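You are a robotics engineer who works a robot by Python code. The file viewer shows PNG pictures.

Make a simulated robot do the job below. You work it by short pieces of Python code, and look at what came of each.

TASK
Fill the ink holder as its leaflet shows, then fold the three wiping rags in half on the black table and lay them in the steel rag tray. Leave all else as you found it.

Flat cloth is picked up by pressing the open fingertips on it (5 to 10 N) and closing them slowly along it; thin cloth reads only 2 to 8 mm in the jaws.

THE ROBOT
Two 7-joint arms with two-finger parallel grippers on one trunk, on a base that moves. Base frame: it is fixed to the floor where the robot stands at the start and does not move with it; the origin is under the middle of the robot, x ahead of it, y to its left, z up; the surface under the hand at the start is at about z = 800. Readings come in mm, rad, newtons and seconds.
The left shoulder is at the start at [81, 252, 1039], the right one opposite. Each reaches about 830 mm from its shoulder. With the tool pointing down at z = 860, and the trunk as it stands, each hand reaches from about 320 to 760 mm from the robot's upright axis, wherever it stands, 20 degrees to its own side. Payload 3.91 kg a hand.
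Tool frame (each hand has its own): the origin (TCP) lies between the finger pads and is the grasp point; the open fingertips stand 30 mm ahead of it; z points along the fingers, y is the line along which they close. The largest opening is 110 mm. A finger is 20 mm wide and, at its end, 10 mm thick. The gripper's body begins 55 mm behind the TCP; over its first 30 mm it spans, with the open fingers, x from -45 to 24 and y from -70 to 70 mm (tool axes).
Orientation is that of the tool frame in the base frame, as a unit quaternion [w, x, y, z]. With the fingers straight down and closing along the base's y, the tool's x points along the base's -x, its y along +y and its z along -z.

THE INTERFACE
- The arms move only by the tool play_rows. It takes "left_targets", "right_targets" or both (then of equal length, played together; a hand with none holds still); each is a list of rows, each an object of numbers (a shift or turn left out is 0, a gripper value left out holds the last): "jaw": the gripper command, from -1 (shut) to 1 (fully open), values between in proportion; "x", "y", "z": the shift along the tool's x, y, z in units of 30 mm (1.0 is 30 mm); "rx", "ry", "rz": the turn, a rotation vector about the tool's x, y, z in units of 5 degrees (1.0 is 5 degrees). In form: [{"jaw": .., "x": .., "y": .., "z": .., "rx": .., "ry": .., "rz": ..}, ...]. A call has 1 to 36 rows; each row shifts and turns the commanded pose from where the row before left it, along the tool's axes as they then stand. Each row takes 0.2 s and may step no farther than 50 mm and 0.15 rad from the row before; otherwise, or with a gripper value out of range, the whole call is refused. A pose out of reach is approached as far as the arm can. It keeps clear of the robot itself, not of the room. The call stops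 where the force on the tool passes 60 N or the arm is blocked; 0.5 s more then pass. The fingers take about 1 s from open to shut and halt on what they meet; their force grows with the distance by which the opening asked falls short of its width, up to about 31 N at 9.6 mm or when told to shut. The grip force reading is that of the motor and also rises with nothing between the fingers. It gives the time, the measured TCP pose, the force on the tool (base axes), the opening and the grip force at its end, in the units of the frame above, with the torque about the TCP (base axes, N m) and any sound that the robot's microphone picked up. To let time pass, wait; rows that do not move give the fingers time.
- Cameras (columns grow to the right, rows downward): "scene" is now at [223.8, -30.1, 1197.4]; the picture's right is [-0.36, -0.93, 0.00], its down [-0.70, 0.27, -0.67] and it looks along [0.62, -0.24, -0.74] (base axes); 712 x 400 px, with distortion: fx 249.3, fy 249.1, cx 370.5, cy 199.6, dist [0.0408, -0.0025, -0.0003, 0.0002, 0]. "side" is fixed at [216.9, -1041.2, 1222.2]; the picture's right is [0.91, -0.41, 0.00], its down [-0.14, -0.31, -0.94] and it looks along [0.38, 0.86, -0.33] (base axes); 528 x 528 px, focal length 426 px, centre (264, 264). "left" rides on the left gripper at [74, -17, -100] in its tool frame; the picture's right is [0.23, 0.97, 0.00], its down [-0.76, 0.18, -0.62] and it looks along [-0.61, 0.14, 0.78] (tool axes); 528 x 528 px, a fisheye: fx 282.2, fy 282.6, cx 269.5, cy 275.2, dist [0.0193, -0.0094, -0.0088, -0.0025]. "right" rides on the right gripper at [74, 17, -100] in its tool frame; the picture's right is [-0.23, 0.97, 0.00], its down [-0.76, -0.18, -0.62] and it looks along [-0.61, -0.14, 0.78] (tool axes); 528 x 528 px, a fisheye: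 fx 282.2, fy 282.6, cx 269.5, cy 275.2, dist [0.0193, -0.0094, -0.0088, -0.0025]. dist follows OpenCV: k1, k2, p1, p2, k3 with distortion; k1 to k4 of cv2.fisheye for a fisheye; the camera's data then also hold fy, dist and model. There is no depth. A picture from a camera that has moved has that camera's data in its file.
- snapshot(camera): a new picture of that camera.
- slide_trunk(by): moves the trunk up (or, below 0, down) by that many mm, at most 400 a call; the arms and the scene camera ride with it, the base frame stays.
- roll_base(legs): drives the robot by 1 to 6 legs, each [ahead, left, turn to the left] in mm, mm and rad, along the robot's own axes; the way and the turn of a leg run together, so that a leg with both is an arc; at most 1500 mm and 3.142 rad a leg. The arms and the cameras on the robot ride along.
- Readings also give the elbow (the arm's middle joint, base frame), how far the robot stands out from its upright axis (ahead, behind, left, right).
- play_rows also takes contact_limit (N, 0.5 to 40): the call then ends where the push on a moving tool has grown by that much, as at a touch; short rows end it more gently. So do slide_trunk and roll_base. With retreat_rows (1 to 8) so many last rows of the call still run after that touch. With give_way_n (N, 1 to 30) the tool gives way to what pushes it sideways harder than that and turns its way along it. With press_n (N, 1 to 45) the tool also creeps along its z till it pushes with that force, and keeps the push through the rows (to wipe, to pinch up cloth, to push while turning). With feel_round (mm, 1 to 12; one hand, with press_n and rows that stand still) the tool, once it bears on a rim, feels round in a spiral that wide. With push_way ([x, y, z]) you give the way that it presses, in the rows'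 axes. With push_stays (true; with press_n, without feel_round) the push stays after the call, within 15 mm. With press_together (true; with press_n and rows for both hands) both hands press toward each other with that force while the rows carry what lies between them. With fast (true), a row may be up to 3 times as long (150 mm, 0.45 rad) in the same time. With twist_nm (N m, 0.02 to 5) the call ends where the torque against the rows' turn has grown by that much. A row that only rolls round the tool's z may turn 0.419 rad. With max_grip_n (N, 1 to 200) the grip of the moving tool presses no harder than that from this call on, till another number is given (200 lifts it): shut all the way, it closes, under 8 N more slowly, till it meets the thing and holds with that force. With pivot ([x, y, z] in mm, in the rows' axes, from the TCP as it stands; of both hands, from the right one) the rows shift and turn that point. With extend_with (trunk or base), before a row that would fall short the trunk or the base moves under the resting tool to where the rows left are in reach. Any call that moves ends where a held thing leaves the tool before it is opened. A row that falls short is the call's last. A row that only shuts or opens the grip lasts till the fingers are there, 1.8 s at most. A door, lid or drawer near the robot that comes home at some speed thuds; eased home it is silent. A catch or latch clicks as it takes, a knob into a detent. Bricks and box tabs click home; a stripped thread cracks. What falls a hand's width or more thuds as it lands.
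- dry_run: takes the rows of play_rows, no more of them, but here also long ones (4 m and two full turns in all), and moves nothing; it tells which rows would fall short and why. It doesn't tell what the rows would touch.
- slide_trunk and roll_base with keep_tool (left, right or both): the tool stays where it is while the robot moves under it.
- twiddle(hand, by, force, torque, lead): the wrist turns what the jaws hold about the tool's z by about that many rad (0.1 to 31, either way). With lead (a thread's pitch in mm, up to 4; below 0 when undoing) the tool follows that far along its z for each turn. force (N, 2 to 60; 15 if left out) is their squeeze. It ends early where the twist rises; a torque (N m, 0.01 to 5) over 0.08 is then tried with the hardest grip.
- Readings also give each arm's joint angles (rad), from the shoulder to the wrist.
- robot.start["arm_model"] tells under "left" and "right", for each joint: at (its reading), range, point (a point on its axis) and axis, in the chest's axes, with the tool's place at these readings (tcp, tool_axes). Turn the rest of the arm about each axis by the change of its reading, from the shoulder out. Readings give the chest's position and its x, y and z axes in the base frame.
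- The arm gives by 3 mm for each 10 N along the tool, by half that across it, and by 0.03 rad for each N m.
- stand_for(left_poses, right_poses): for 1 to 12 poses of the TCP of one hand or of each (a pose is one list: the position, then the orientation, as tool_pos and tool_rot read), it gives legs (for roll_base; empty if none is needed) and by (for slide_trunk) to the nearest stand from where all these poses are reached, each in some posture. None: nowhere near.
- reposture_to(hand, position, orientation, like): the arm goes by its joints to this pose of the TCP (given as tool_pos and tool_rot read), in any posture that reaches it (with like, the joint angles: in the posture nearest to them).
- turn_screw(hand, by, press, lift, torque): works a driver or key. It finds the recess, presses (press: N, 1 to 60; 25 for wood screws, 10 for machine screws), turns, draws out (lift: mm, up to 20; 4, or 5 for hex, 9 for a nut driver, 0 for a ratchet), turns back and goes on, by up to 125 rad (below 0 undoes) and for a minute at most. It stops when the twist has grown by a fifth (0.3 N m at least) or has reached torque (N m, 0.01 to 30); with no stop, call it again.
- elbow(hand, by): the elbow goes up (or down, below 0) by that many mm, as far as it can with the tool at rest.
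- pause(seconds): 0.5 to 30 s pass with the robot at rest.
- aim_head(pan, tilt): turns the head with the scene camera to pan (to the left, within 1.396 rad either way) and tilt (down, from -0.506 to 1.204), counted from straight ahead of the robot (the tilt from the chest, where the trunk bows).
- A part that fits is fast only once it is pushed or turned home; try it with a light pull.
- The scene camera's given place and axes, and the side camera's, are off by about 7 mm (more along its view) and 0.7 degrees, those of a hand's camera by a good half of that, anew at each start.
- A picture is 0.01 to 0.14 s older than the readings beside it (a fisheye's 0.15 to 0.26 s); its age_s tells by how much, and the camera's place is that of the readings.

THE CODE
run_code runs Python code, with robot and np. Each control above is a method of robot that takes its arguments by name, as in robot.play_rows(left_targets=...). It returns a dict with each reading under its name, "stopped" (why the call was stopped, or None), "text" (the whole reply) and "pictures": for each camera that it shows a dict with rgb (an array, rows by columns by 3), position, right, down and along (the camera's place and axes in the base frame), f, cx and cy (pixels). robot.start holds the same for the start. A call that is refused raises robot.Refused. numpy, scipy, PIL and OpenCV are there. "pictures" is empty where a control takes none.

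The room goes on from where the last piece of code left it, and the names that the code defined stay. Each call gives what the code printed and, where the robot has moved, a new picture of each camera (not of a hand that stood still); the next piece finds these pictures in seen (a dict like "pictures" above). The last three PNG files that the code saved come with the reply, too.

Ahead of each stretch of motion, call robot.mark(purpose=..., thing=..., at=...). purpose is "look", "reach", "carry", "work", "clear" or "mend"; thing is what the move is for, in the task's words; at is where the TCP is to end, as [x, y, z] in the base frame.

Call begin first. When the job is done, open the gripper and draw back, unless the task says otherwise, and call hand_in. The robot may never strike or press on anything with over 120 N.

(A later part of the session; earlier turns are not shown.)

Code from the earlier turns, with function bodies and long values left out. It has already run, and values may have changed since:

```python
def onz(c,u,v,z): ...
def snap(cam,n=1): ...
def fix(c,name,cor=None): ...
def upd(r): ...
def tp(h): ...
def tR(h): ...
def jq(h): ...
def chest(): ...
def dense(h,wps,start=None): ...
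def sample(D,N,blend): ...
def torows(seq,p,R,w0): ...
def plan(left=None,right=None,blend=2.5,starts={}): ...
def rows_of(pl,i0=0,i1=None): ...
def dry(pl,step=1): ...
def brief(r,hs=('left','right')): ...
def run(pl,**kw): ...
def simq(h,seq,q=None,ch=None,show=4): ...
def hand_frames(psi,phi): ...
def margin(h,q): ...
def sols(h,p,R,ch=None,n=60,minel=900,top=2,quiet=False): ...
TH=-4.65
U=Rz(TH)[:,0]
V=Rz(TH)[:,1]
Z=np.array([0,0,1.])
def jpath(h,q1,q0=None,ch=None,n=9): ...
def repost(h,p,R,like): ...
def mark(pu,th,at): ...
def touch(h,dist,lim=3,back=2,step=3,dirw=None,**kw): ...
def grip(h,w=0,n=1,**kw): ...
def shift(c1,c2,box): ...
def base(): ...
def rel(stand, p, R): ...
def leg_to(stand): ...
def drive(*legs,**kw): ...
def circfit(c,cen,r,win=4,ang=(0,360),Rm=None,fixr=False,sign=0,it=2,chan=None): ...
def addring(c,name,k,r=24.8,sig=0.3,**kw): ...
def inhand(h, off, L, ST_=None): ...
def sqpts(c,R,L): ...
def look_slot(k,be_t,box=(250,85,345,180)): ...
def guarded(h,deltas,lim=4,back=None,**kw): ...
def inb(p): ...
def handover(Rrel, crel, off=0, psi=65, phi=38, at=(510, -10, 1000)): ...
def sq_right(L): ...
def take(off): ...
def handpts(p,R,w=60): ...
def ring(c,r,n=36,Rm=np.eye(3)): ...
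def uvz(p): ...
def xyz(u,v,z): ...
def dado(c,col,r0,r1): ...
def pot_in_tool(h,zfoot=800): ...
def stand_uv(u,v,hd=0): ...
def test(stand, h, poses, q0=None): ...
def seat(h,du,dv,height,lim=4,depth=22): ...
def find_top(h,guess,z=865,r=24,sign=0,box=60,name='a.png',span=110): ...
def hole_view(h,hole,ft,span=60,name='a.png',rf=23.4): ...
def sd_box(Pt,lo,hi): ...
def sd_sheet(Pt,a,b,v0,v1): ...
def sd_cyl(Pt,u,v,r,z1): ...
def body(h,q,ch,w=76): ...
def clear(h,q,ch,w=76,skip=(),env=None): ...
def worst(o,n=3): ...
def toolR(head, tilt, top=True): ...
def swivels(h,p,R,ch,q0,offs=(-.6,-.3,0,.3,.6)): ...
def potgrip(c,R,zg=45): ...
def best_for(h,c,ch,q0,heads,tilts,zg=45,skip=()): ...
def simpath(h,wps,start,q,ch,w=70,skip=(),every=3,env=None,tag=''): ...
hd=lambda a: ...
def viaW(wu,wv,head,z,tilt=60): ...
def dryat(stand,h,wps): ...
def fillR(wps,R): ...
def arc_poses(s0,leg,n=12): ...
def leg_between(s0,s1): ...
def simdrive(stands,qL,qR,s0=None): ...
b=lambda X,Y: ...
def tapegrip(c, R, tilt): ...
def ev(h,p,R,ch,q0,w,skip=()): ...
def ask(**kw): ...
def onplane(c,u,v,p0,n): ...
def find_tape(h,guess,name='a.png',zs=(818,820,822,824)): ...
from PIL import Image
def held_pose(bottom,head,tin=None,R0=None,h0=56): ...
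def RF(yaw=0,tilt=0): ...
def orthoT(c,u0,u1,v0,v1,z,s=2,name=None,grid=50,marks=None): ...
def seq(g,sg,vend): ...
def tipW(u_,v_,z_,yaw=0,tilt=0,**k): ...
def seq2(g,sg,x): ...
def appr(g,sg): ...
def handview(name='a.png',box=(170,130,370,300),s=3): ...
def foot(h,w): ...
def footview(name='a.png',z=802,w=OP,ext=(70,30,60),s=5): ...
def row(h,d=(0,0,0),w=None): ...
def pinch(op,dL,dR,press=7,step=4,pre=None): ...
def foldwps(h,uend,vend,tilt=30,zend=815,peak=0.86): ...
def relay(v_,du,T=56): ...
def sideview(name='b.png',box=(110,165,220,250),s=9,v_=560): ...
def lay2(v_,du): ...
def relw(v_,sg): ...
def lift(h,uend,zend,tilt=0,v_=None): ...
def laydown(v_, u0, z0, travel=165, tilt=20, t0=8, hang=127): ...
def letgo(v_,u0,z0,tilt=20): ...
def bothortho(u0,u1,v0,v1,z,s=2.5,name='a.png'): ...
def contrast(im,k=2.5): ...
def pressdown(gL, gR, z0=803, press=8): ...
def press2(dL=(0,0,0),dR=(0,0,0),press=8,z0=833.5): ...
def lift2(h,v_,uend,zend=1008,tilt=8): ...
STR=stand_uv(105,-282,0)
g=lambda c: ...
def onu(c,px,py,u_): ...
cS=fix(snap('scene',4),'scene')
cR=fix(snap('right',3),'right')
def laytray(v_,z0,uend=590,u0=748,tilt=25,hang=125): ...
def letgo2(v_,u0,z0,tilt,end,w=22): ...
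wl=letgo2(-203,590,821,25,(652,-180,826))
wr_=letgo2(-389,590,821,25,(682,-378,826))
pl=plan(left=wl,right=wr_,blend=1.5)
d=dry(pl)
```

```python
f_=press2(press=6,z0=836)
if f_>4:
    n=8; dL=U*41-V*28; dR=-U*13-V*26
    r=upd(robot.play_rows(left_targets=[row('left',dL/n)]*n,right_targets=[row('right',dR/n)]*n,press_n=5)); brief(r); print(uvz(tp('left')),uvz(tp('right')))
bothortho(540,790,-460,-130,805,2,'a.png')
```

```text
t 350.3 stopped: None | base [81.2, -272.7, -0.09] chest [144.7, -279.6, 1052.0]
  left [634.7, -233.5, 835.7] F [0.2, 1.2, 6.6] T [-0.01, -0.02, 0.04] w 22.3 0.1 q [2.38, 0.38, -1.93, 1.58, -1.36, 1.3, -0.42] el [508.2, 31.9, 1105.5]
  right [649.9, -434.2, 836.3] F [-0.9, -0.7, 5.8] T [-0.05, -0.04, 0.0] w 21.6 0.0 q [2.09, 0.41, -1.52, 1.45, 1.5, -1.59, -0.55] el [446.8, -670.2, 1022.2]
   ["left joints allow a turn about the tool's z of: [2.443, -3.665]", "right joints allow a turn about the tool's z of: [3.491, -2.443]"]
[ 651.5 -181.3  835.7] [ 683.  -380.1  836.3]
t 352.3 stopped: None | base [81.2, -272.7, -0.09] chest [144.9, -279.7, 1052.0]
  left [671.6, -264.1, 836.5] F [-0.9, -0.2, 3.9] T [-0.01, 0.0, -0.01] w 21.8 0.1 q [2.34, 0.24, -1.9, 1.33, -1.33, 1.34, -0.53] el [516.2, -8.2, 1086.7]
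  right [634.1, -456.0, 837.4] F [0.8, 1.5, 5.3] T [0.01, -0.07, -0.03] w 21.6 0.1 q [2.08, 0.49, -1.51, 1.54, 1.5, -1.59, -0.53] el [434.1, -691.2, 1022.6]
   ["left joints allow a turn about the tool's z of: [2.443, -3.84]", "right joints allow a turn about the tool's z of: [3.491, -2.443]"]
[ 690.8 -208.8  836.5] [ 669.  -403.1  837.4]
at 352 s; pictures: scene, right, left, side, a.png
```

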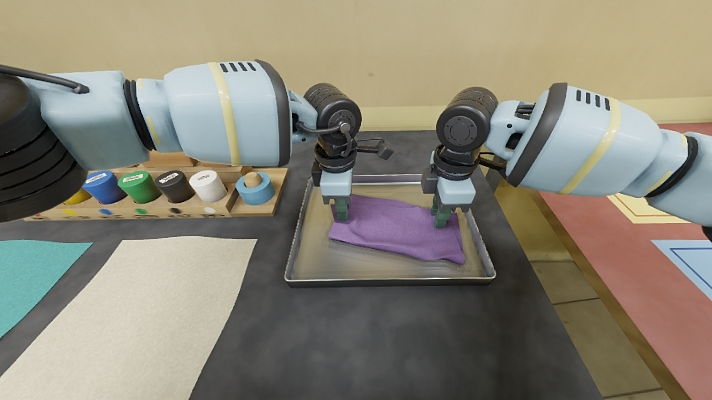

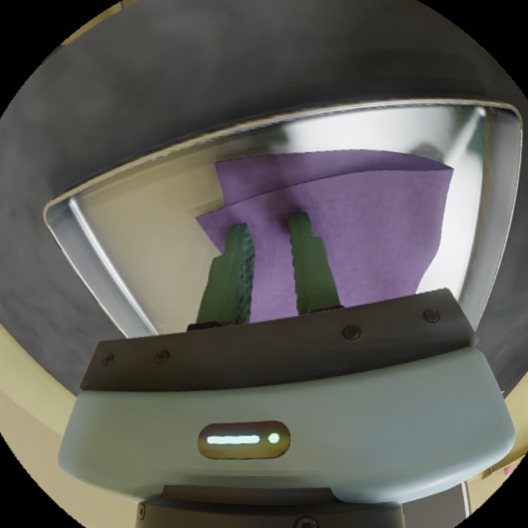

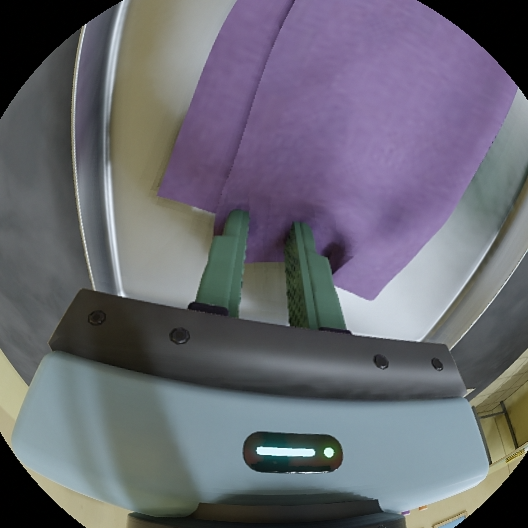

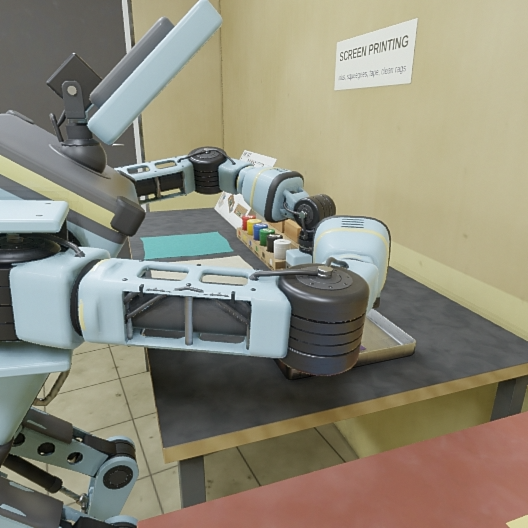

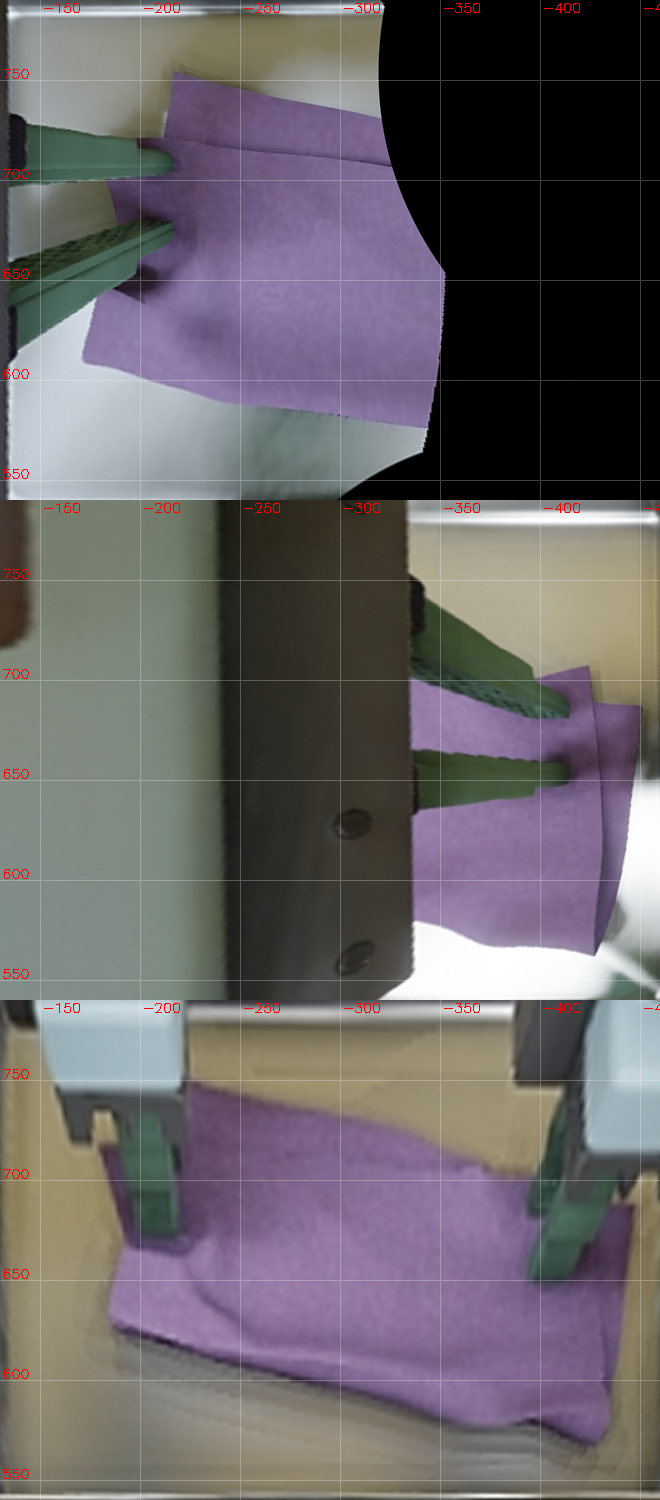

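```python
mark('mend','purple rag',xyz(688,-384,836))
n=7; dL=xyz(654,-188,0)-tp('left')*[1,1,0]; dR=xyz(687,-384,0)-tp('right')*[1,1,0]
r=upd(robot.play_rows(left_targets=[row('left',dL/n)]*n,right_targets=[row('right',dR/n)]*n,press_n=5)); brief(r); print(uvz(tp('left')),uvz(tp('right')))
ims=[orthoT(fix(snap('left',4),'left'),560,760,-260,-130,806,4,None,20),orthoT(fix(snap('right',4),'right'),560,760,-460,-340,806,4,None,20)]
Image.fromarray(np.hstack(ims)).save('a.png')
```

```text
t 354.1 stopped: None | base [81.2, -272.7, -0.09] chest [144.9, -279.7, 1052.0]
  left [638.4, -241.4, 835.8] F [0.0, -1.1, 6.5] T [-0.08, 0.01, -0.01] w 21.8 0.0 q [2.37, 0.36, -1.92, 1.55, -1.37, 1.31, -0.42] el [509.0, 28.7, 1098.1]
  right [654.8, -439.0, 836.9] F [-0.6, 0.1, 4.0] T [0.0, 0.0, 0.01] w 21.6 0.0 q [2.08, 0.41, -1.5, 1.43, 1.5, -1.6, -0.57] el [443.0, -667.6, 1019.4]
   ["left joints allow a turn about the tool's z of: [2.443, -3.665]", "right joints allow a turn about the tool's z of: [3.491, -2.443]"]
[ 655.9 -188.9  835.8] [ 688.2 -384.5  836.9]
at 354 s; pictures: scene, right, left, side, a.png
```

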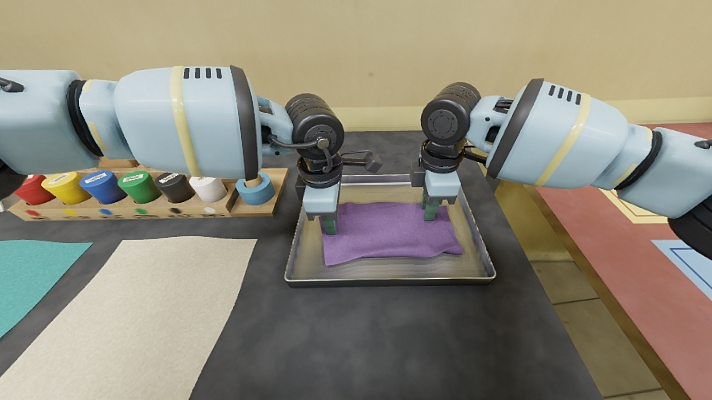

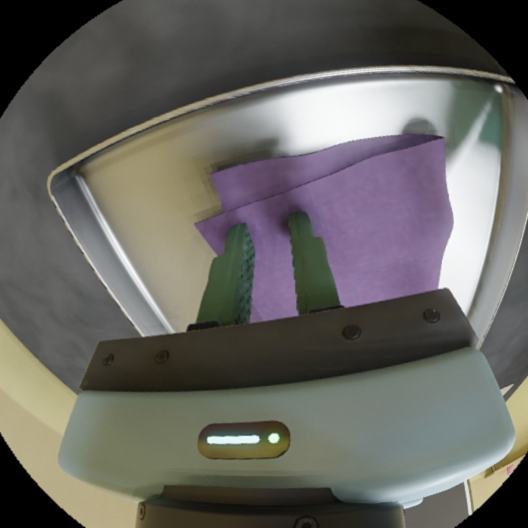

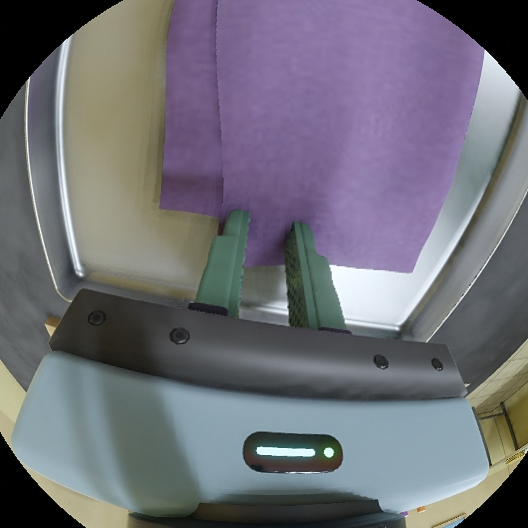

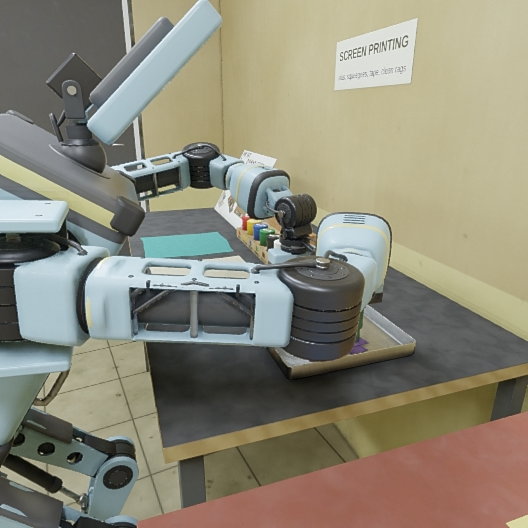

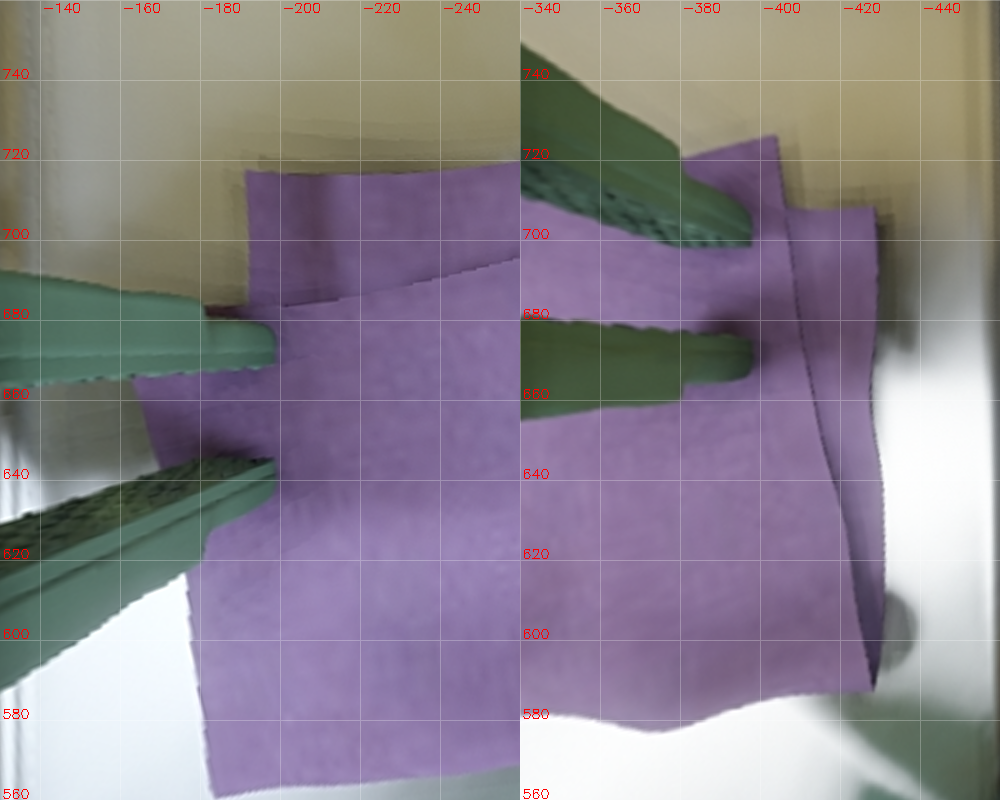

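```python
pl=plan(left=[tipW(656,-188,818,90,0,v=8),tipW(671,-163,817,90,0,w=0,v=11)],right=[tipW(688,-385,819,90,0,v=8),tipW(721,-392,817,90,0,w=0,v=11)],blend=1.5)
mark('mend','purple rag',xyz(721,-392,834)); r=run(pl)
ims=[orthoT(fix(snap('left',4),'left'),620,760,-240,-130,805,5,None,20,foot('left',0)),orthoT(fix(snap('right',4),'right'),620,760,-450,-350,805,5,None,20,foot('right',0))]
Image.fromarray(np.hstack(ims)).save('a.png')
```

```text
t 356.0 stopped: None | base [81.2, -272.7, -0.09] chest [146.6, -280.2, 1052.2]
  left [655.6, -214.5, 844.6] F [-0.2, -0.1, 0.3] T [-0.04, 0.01, 0.03] w 0.0 24.0 q [2.37, 0.4, -1.91, 1.52, -1.35, 1.34, -0.51] el [507.5, 46.7, 1102.3]
  right [685.6, -450.3, 844.5] F [-0.7, 0.8, 0.0] T [-0.01, 0.05, -0.04] w 0.0 23.9 q [2.1, 0.35, -1.49, 1.25, 1.5, -1.62, -0.68] el [453.6, -650.6, 1023.8]
   ["left joints allow a turn about the tool's z of: [2.443, -3.665]", "right joints allow a turn about the tool's z of: [3.665, -2.269]"]
  err left [ 0.   2.4 -2.4] [0.33, 0.15, 0.03]
  err right [-1.2 -1.1 -2.5] [-0.23, 0.25, -0.29]
at 356 s; pictures: scene, right, left, side, a.png
```

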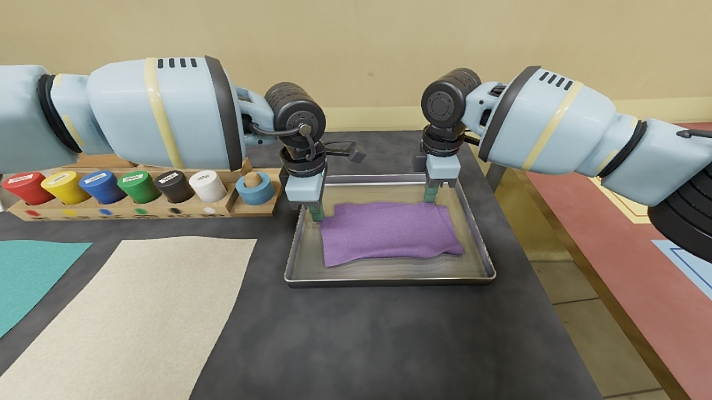

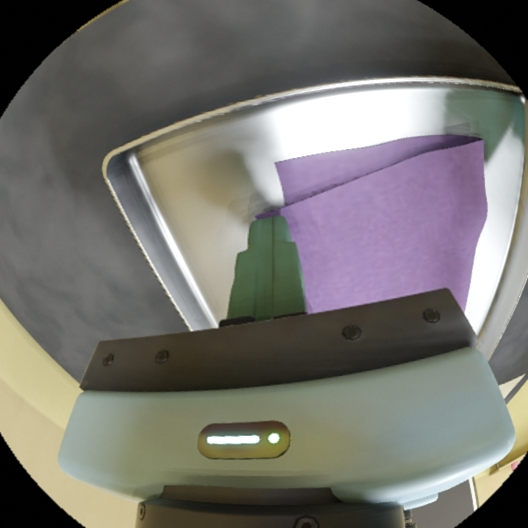

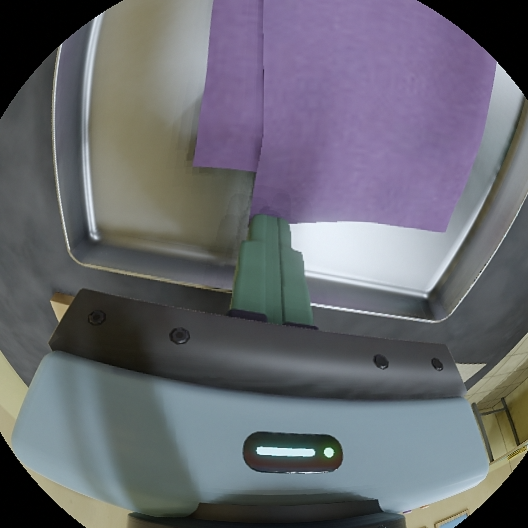

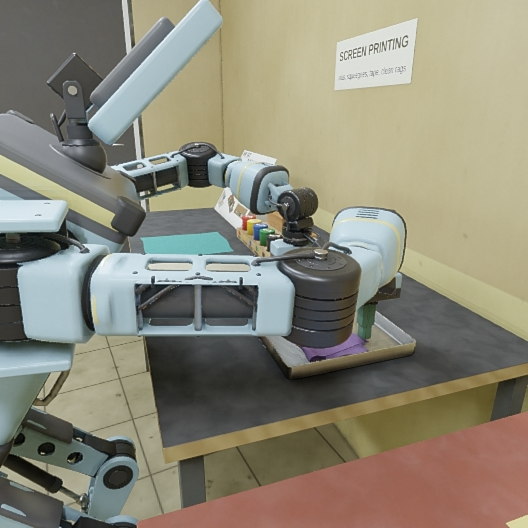

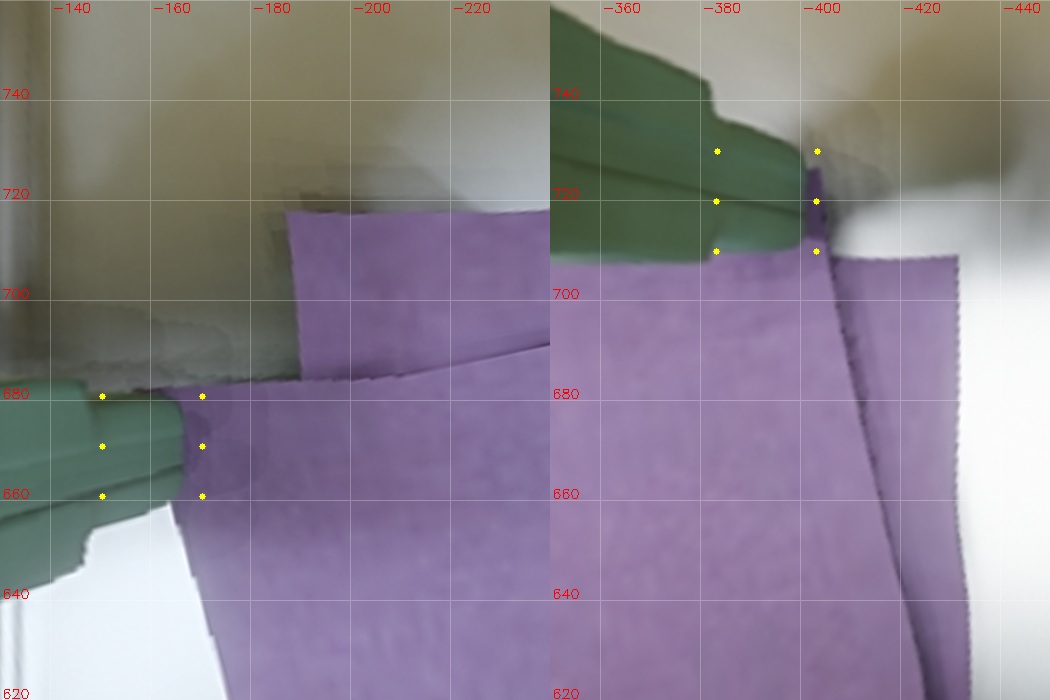

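```python
f_=press2(dL=-V*1,dR=U*1.5,press=5,z0=835)
if f_>3:
    n=8; dL=U*43-V*18; dR=-V*19
    r=upd(robot.play_rows(left_targets=[row('left',dL/n)]*n,right_targets=[row('right',dR/n)]*n,press_n=4)); brief(r); print(uvz(tp('left')),uvz(tp('right')))
bothortho(540,790,-460,-130,805,2,'a.png')
```

```text
t 357.7 stopped: None | base [81.2, -272.7, -0.09] chest [146.7, -279.2, 1052.4]
  left [655.3, -216.9, 834.7] F [-0.1, 0.6, 5.7] T [-0.01, -0.01, -0.01] w 0.0 23.8 q [2.36, 0.4, -1.91, 1.52, -1.37, 1.33, -0.5] el [503.9, 44.5, 1092.6]
  right [688.0, -450.5, 835.4] F [0.0, -0.4, 5.3] T [-0.05, 0.06, -0.04] w 0.0 23.9 q [2.08, 0.35, -1.49, 1.24, 1.49, -1.6, -0.69] el [450.1, -649.8, 1019.6]
   ["left joints allow a turn about the tool's z of: [2.443, -3.665]", "right joints allow a turn about the tool's z of: [3.665, -2.269]"]
[ 670.7 -163.1  834.7] [ 722.3 -393.2  835.4]
t 359.8 stopped: None | base [81.2, -272.7, -0.09] chest [146.8, -279.2, 1052.4]
  left [696.4, -237.3, 834.4] F [-0.7, 0.3, 2.9] T [-0.03, 0.04, -0.01] w 0.0 23.6 q [2.31, 0.28, -1.88, 1.26, -1.34, 1.37, -0.63] el [514.1, 3.5, 1083.4]
  right [685.8, -467.2, 836.3] F [1.1, 0.0, 4.5] T [0.03, 0.02, -0.01] w 0.0 24.2 q [2.08, 0.39, -1.48, 1.27, 1.48, -1.61, -0.71] el [442.8, -660.0, 1018.9]
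   ["left joints allow a turn about the tool's z of: [2.269, -3.84]", "right joints allow a turn about the tool's z of: [3.665, -2.269]"]
[ 713.3 -180.1  834.4] [ 721.4 -410.1  836.3]
at 360 s; pictures: scene, right, left, side, a.png
```

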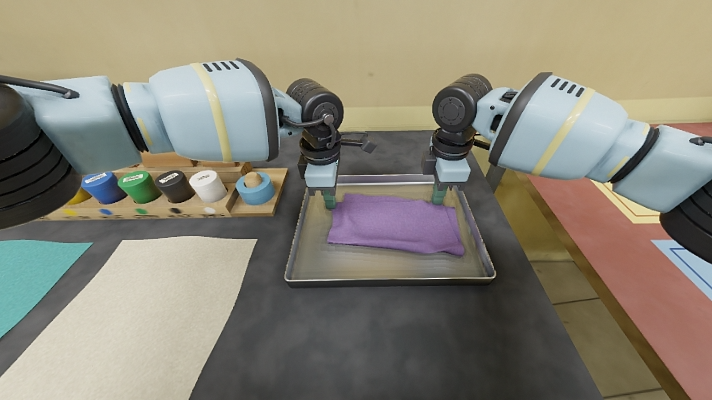

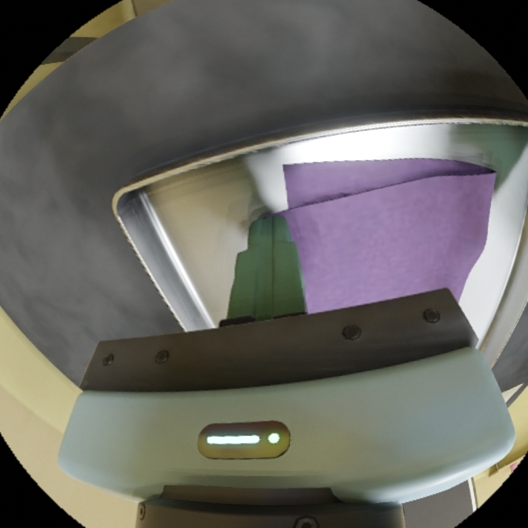

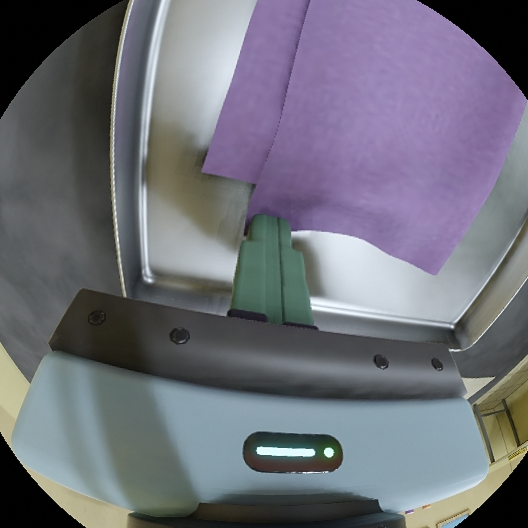

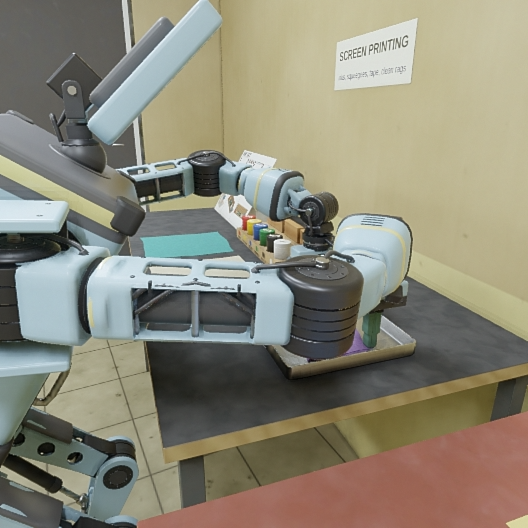

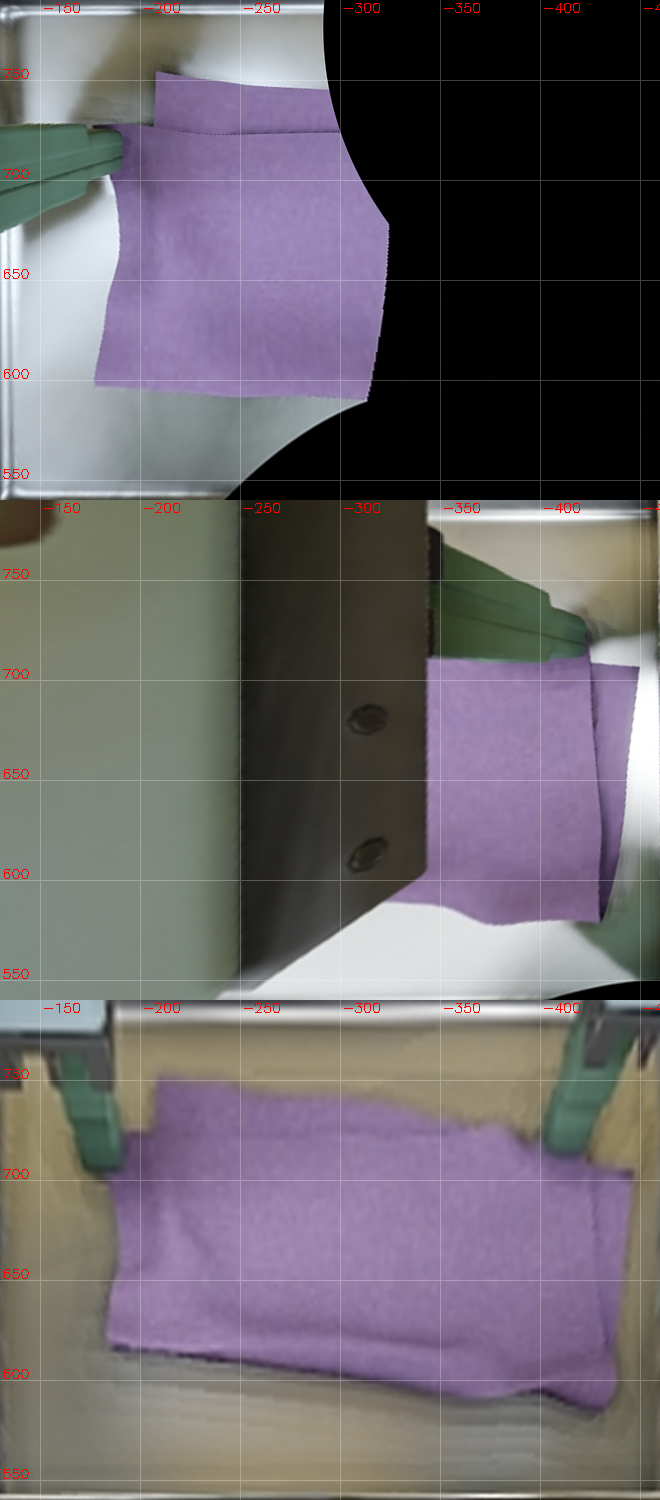

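```python
mark('mend','purple rag',xyz(742,-188,834))
pl=plan(left=[tipW(714,-181,817,90,0,v=8),tipW(743,-220,816,90,0,v=13)],blend=1.5); r=run(pl)
Image.fromarray(orthoT(fix(snap('left',4),'left'),660,790,-290,-150,805,5,None,20,foot('left',0))).save('a.png')
```

```text
t 361.4 stopped: None | base [81.2, -272.7, -0.09] chest [147.2, -279.3, 1052.3]
  left [723.3, -280.4, 844.6] F [1.3, 0.3, -1.2] T [0.0, 0.0, -0.01] w 0.0 23.4 q [2.28, 0.1, -1.85, 0.98, -1.32, 1.43, -0.73] el [516.7, -54.6, 1073.5]
   ["left joints allow a turn about the tool's z of: [2.269, -3.84]"]
  err left [ 0.6 -0.9 -1.4] [0.25, 0.23, -0.13]
at 361 s; pictures: scene, left, side, a.png
```

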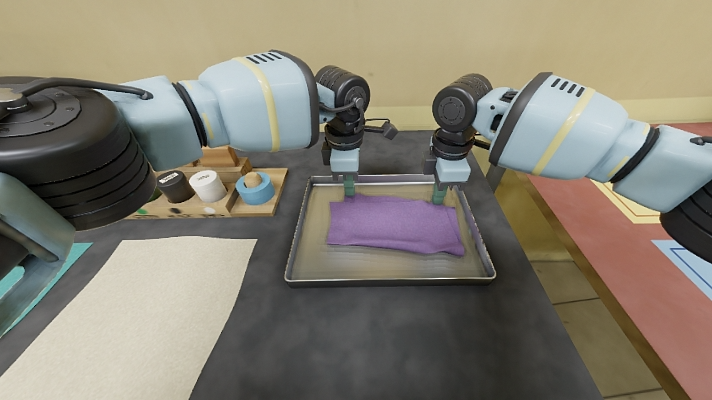

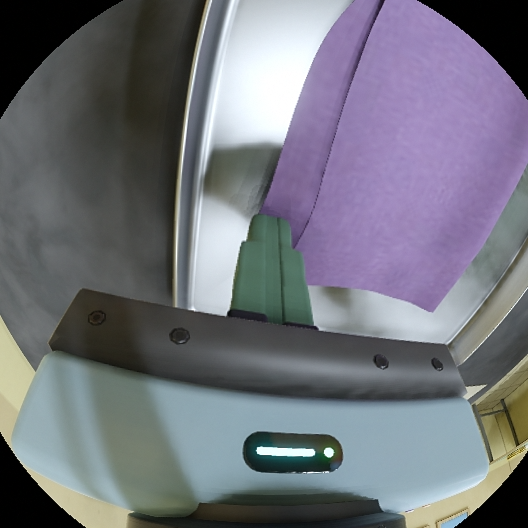

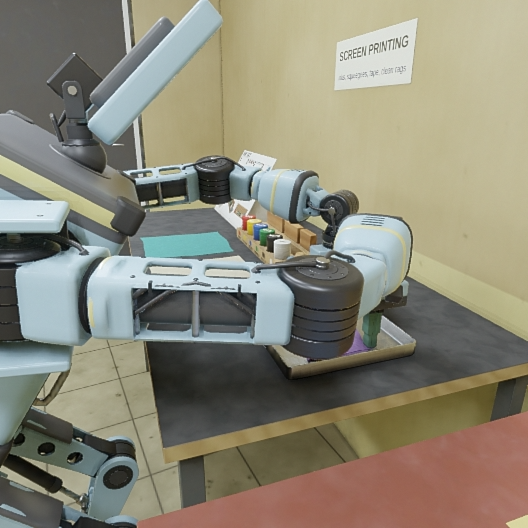

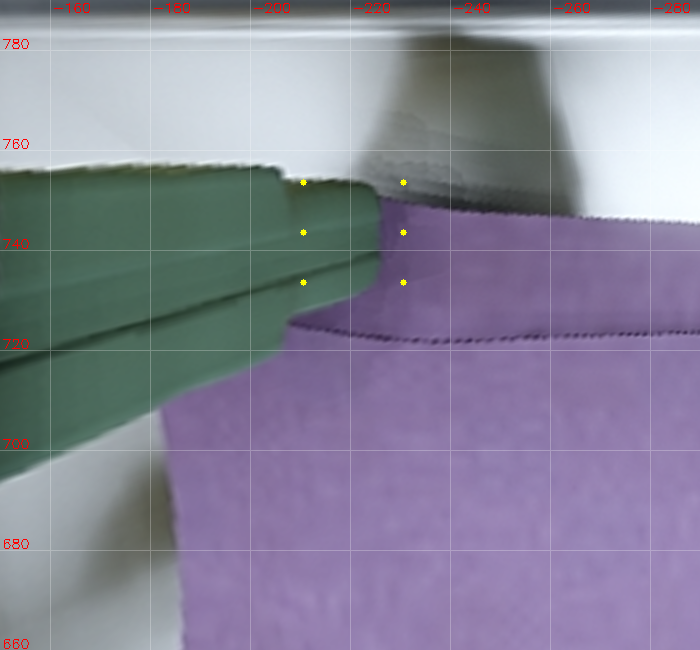

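```python
r=upd(robot.play_rows(left_targets=[row('left',-Z*1)]+[{}]*6,right_targets=[{}]*7,press_n=5)); brief(r)
if min(r['left_wrist_force'][2],r['right_wrist_force'][2])>3:
    n=7; dL=-U*3+V*31
    r=upd(robot.play_rows(left_targets=[row('left',dL/n)]*n,right_targets=[{}]*n,press_n=5)); brief(r); print(uvz(tp('left')),uvz(tp('right')))
bothortho(540,790,-460,-130,805,2,'a.png')
```

```text
t 363.1 stopped: None | base [81.2, -272.7, -0.09] chest [146.7, -279.1, 1052.4]
  left [724.0, -281.1, 835.9] F [-0.4, 0.7, 4.7] T [0.03, -0.01, -0.02] w 0.0 23.9 q [2.26, 0.1, -1.86, 0.98, -1.33, 1.41, -0.73] el [515.9, -54.3, 1069.2]
  right [685.9, -467.7, 836.2] F [-0.1, 0.8, 7.2] T [0.02, 0.08, 0.03] w 0.0 23.7 q [2.08, 0.39, -1.48, 1.27, 1.48, -1.61, -0.71] el [444.4, -661.6, 1016.9]
   ["left joints allow a turn about the tool's z of: [2.269, -3.84]", "right joints allow a turn about the tool's z of: [3.665, -2.269]"]
t 365.0 stopped: None | base [81.2, -272.7, -0.09] chest [146.6, -279.4, 1052.4]
  left [722.6, -252.1, 835.1] F [-1.2, -3.6, 5.6] T [-0.14, 0.05, 0.03] w 0.0 23.7 q [2.27, 0.2, -1.86, 1.08, -1.34, 1.39, -0.72] el [519.0, -20.0, 1073.9]
  right [686.1, -467.3, 836.2] F [0.0, 2.3, 5.6] T [0.1, 0.04, -0.01] w 0.0 25.2 q [2.08, 0.39, -1.48, 1.27, 1.48, -1.6, -0.71] el [444.4, -661.6, 1016.9]
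   ["left joints allow a turn about the tool's z of: [2.269, -3.84]", "right joints allow a turn about the tool's z of: [3.665, -2.269]"]
[ 740.7 -192.7  835.1] [ 721.7 -410.1  836.2]
at 365 s; pictures: scene, left, side, a.png
```

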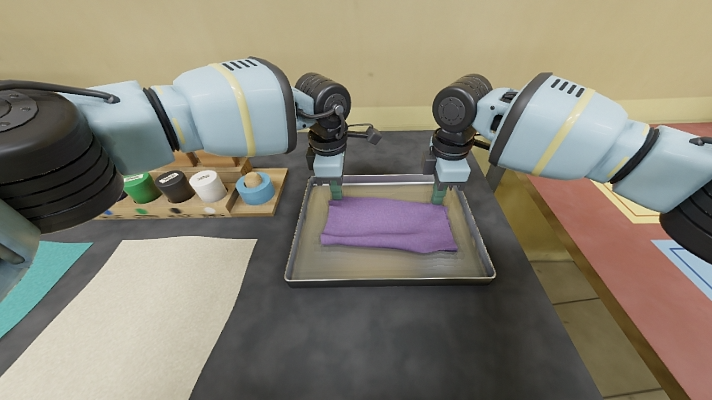

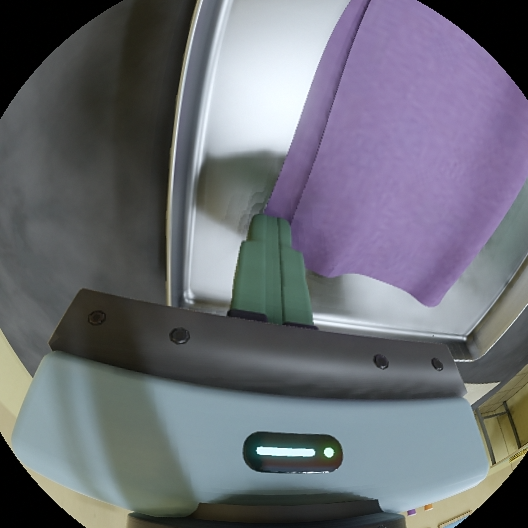

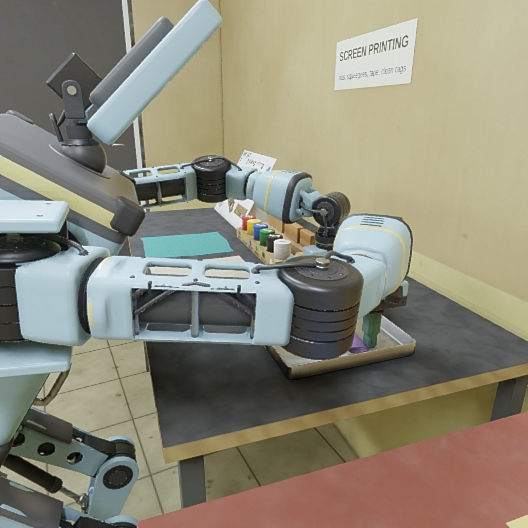

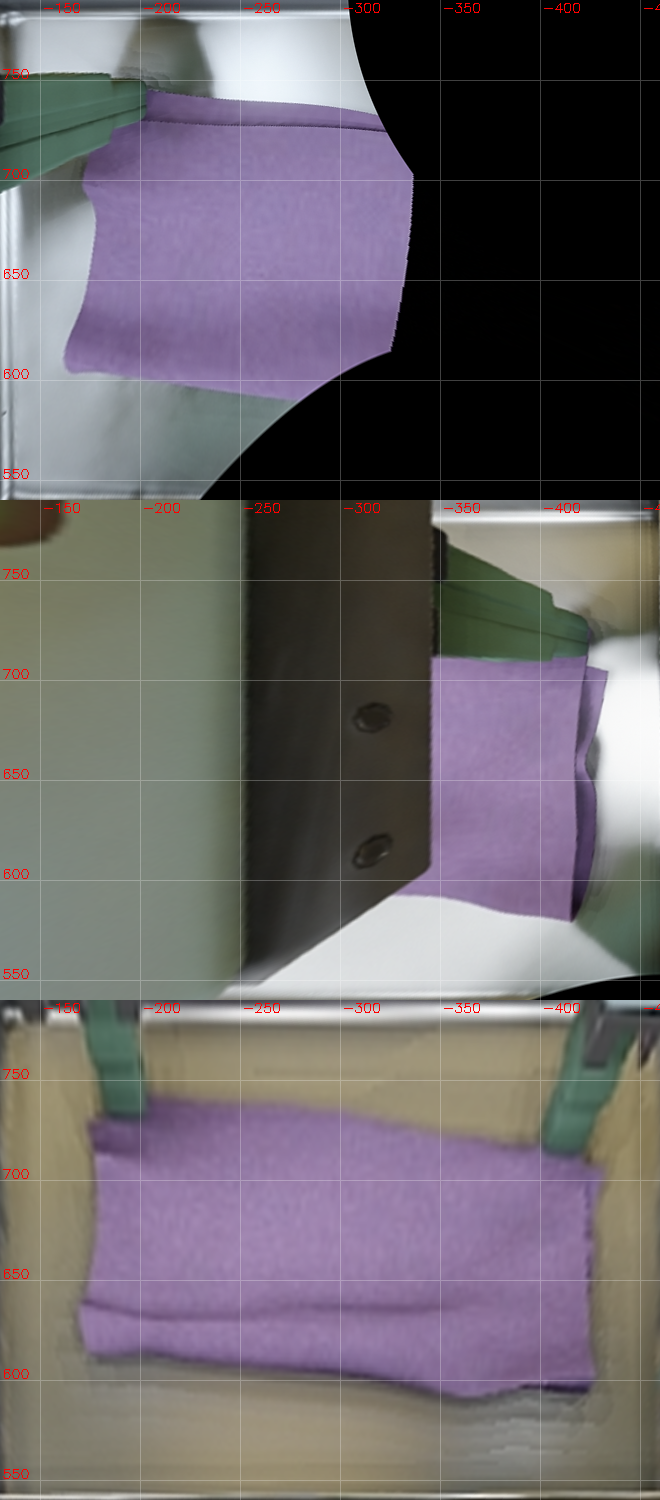

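```python
B=uvz([*base()[:2],0]); OP=44
def awayw(h,sg):
    u0,v0,z0=uvz(tp(h)); return [tipW(u0,v0,z0-30+22,90,0,v=10),tipW(u0-40,v0+sg*10,870,90,0,w=20,v=28),tipW(B[0]+500,B[1]+sg*125,885,90,0,w=OP,v=30)]
wl=awayw('left',1); wr_=awayw('right',-1)
pl=plan(left=wl,right=wr_,blend=2); d=dry(pl)
if 'short' not in d['text']:
    mark('clear','purple rag',wr_[-1]['p']); r=run(pl)
bothortho(540,790,-460,-130,805,2,'a.png')
```

```text
dry 10 rows: every row is in reach
t 367.5 stopped: None | base [81.2, -272.7, -0.09] chest [145.8, -280.9, 1052.7]
  left [589.1, -186.2, 912.8] F [0.5, 0.0, -0.2] T [-0.02, 0.01, -0.01] w 44.0 0.0 q [2.51, 0.58, -1.83, 1.83, -1.3, 1.44, -0.35] el [476.5, 99.7, 1137.6]
  right [569.7, -438.4, 911.1] F [-1.5, -0.2, -0.6] T [-0.01, 0.01, 0.0] w 43.9 0.0 q [2.16, 0.54, -1.4, 1.81, 1.62, -1.74, -0.31] el [423.6, -707.7, 1046.3]
   ["left joints allow a turn about the tool's z of: [2.618, -3.491]", "right joints allow a turn about the tool's z of: [3.316, -2.618]"]
  err left [-0.6  2.4 -2.2] [0.0, 0.0, 0.19]
  err right [ 0.3 -0.6 -3.9] [-0.25, -0.07, -0.29]
at 367 s; pictures: scene, right, left, side, a.png
```

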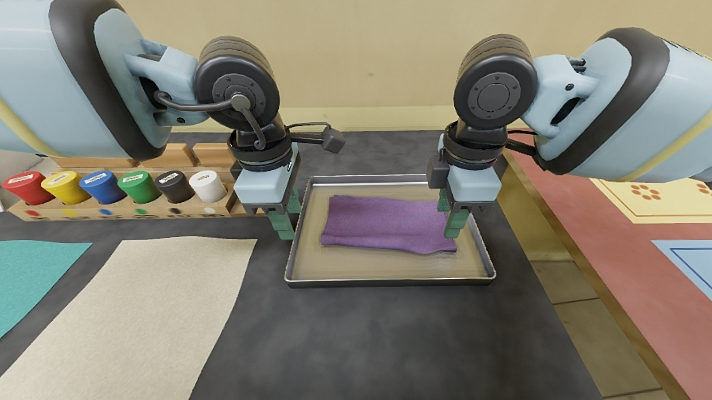

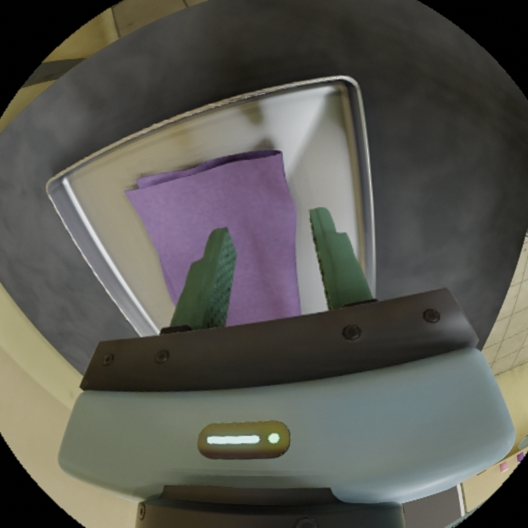

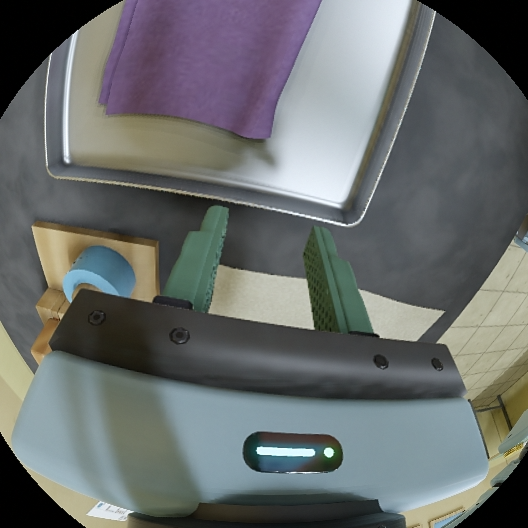

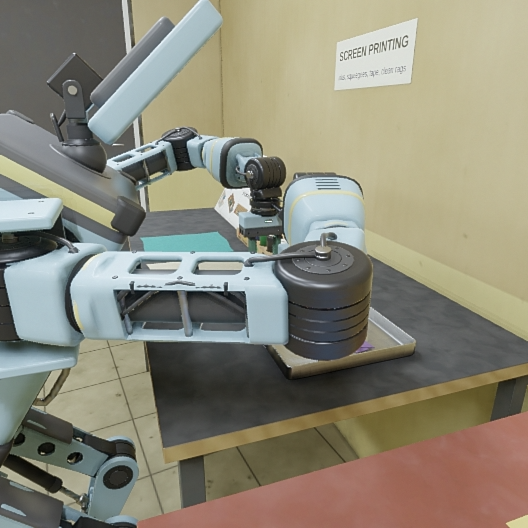

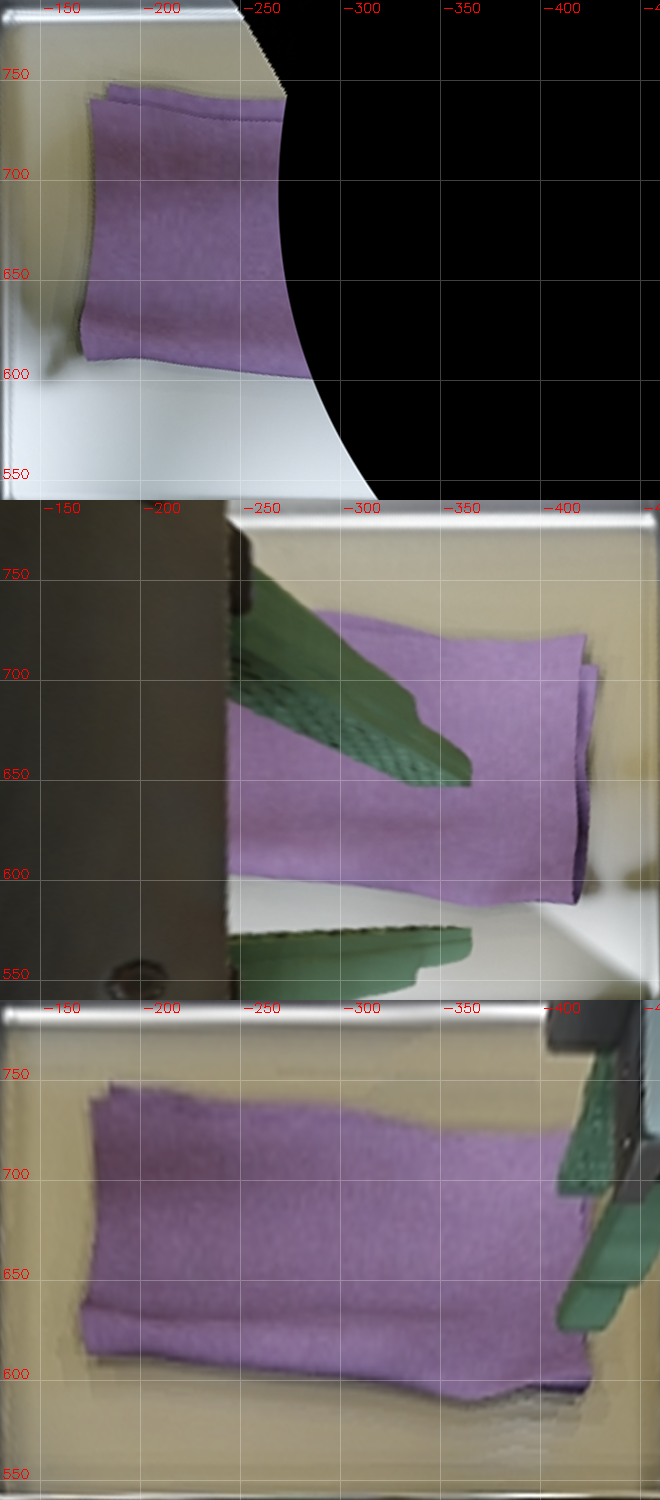

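```python
STe=stand_uv(0,385,0); legs=simdrive([STe],jq('left'),jq('right'))
mark('reach','teal rag',xyz(505,275,833))
r=drive(leg_to(STe))
print(uvz([*base()[:2],0]),base()[2]-TH,uvz(tp('left')),uvz(tp('right')))
cS=fix(snap('scene',4),'scene'); orthoT(cS,320,680,210,560,801,2.5,'a.png')
ims=[orthoT(fix(snap('left',4),'left'),400,600,440,560,801,4,None,20,foot('left',OP)),orthoT(fix(snap('right',4),'right'),400,600,200,320,801,4,None,20,foot('right',OP))]
Image.fromarray(np.hstack(ims)).save('b.png')
```

```text
leg [-105.9  649.8    0. ] body-table 168 legs-frame 316 [('pots/lfinger', 69), ('block/lfinger', 70), ('table/rfinger', 74), ('table/lfinger', 75)]
t 373.4 stopped: None | base [33.4, 380.1, -0.08] chest [94.9, 375.1, 1052.6]
  left [537.4, 475.5, 913.2] F [-0.4, 0.6, 1.7] T [0.0, -0.04, -0.04] w 44.0 0.1 q [2.51, 0.58, -1.83, 1.83, -1.3, 1.44, -0.35] el [423.2, 757.3, 1134.2]
  right [520.1, 221.3, 911.3] F [-0.2, 1.0, -0.4] T [-0.01, -0.02, -0.01] w 43.9 0.0 q [2.16, 0.54, -1.4, 1.81, 1.62, -1.74, -0.31] el [379.0, -45.0, 1048.4]
stands out [555.0, 315.0, 479.0, 464.0]
[  2.5 381.6   0. ] 0.06633763895341449 [497.1 517.5 913.2] [500.4 262.7 911.3]
at 373 s; pictures: scene, right, left, side, a.png, b.png
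```

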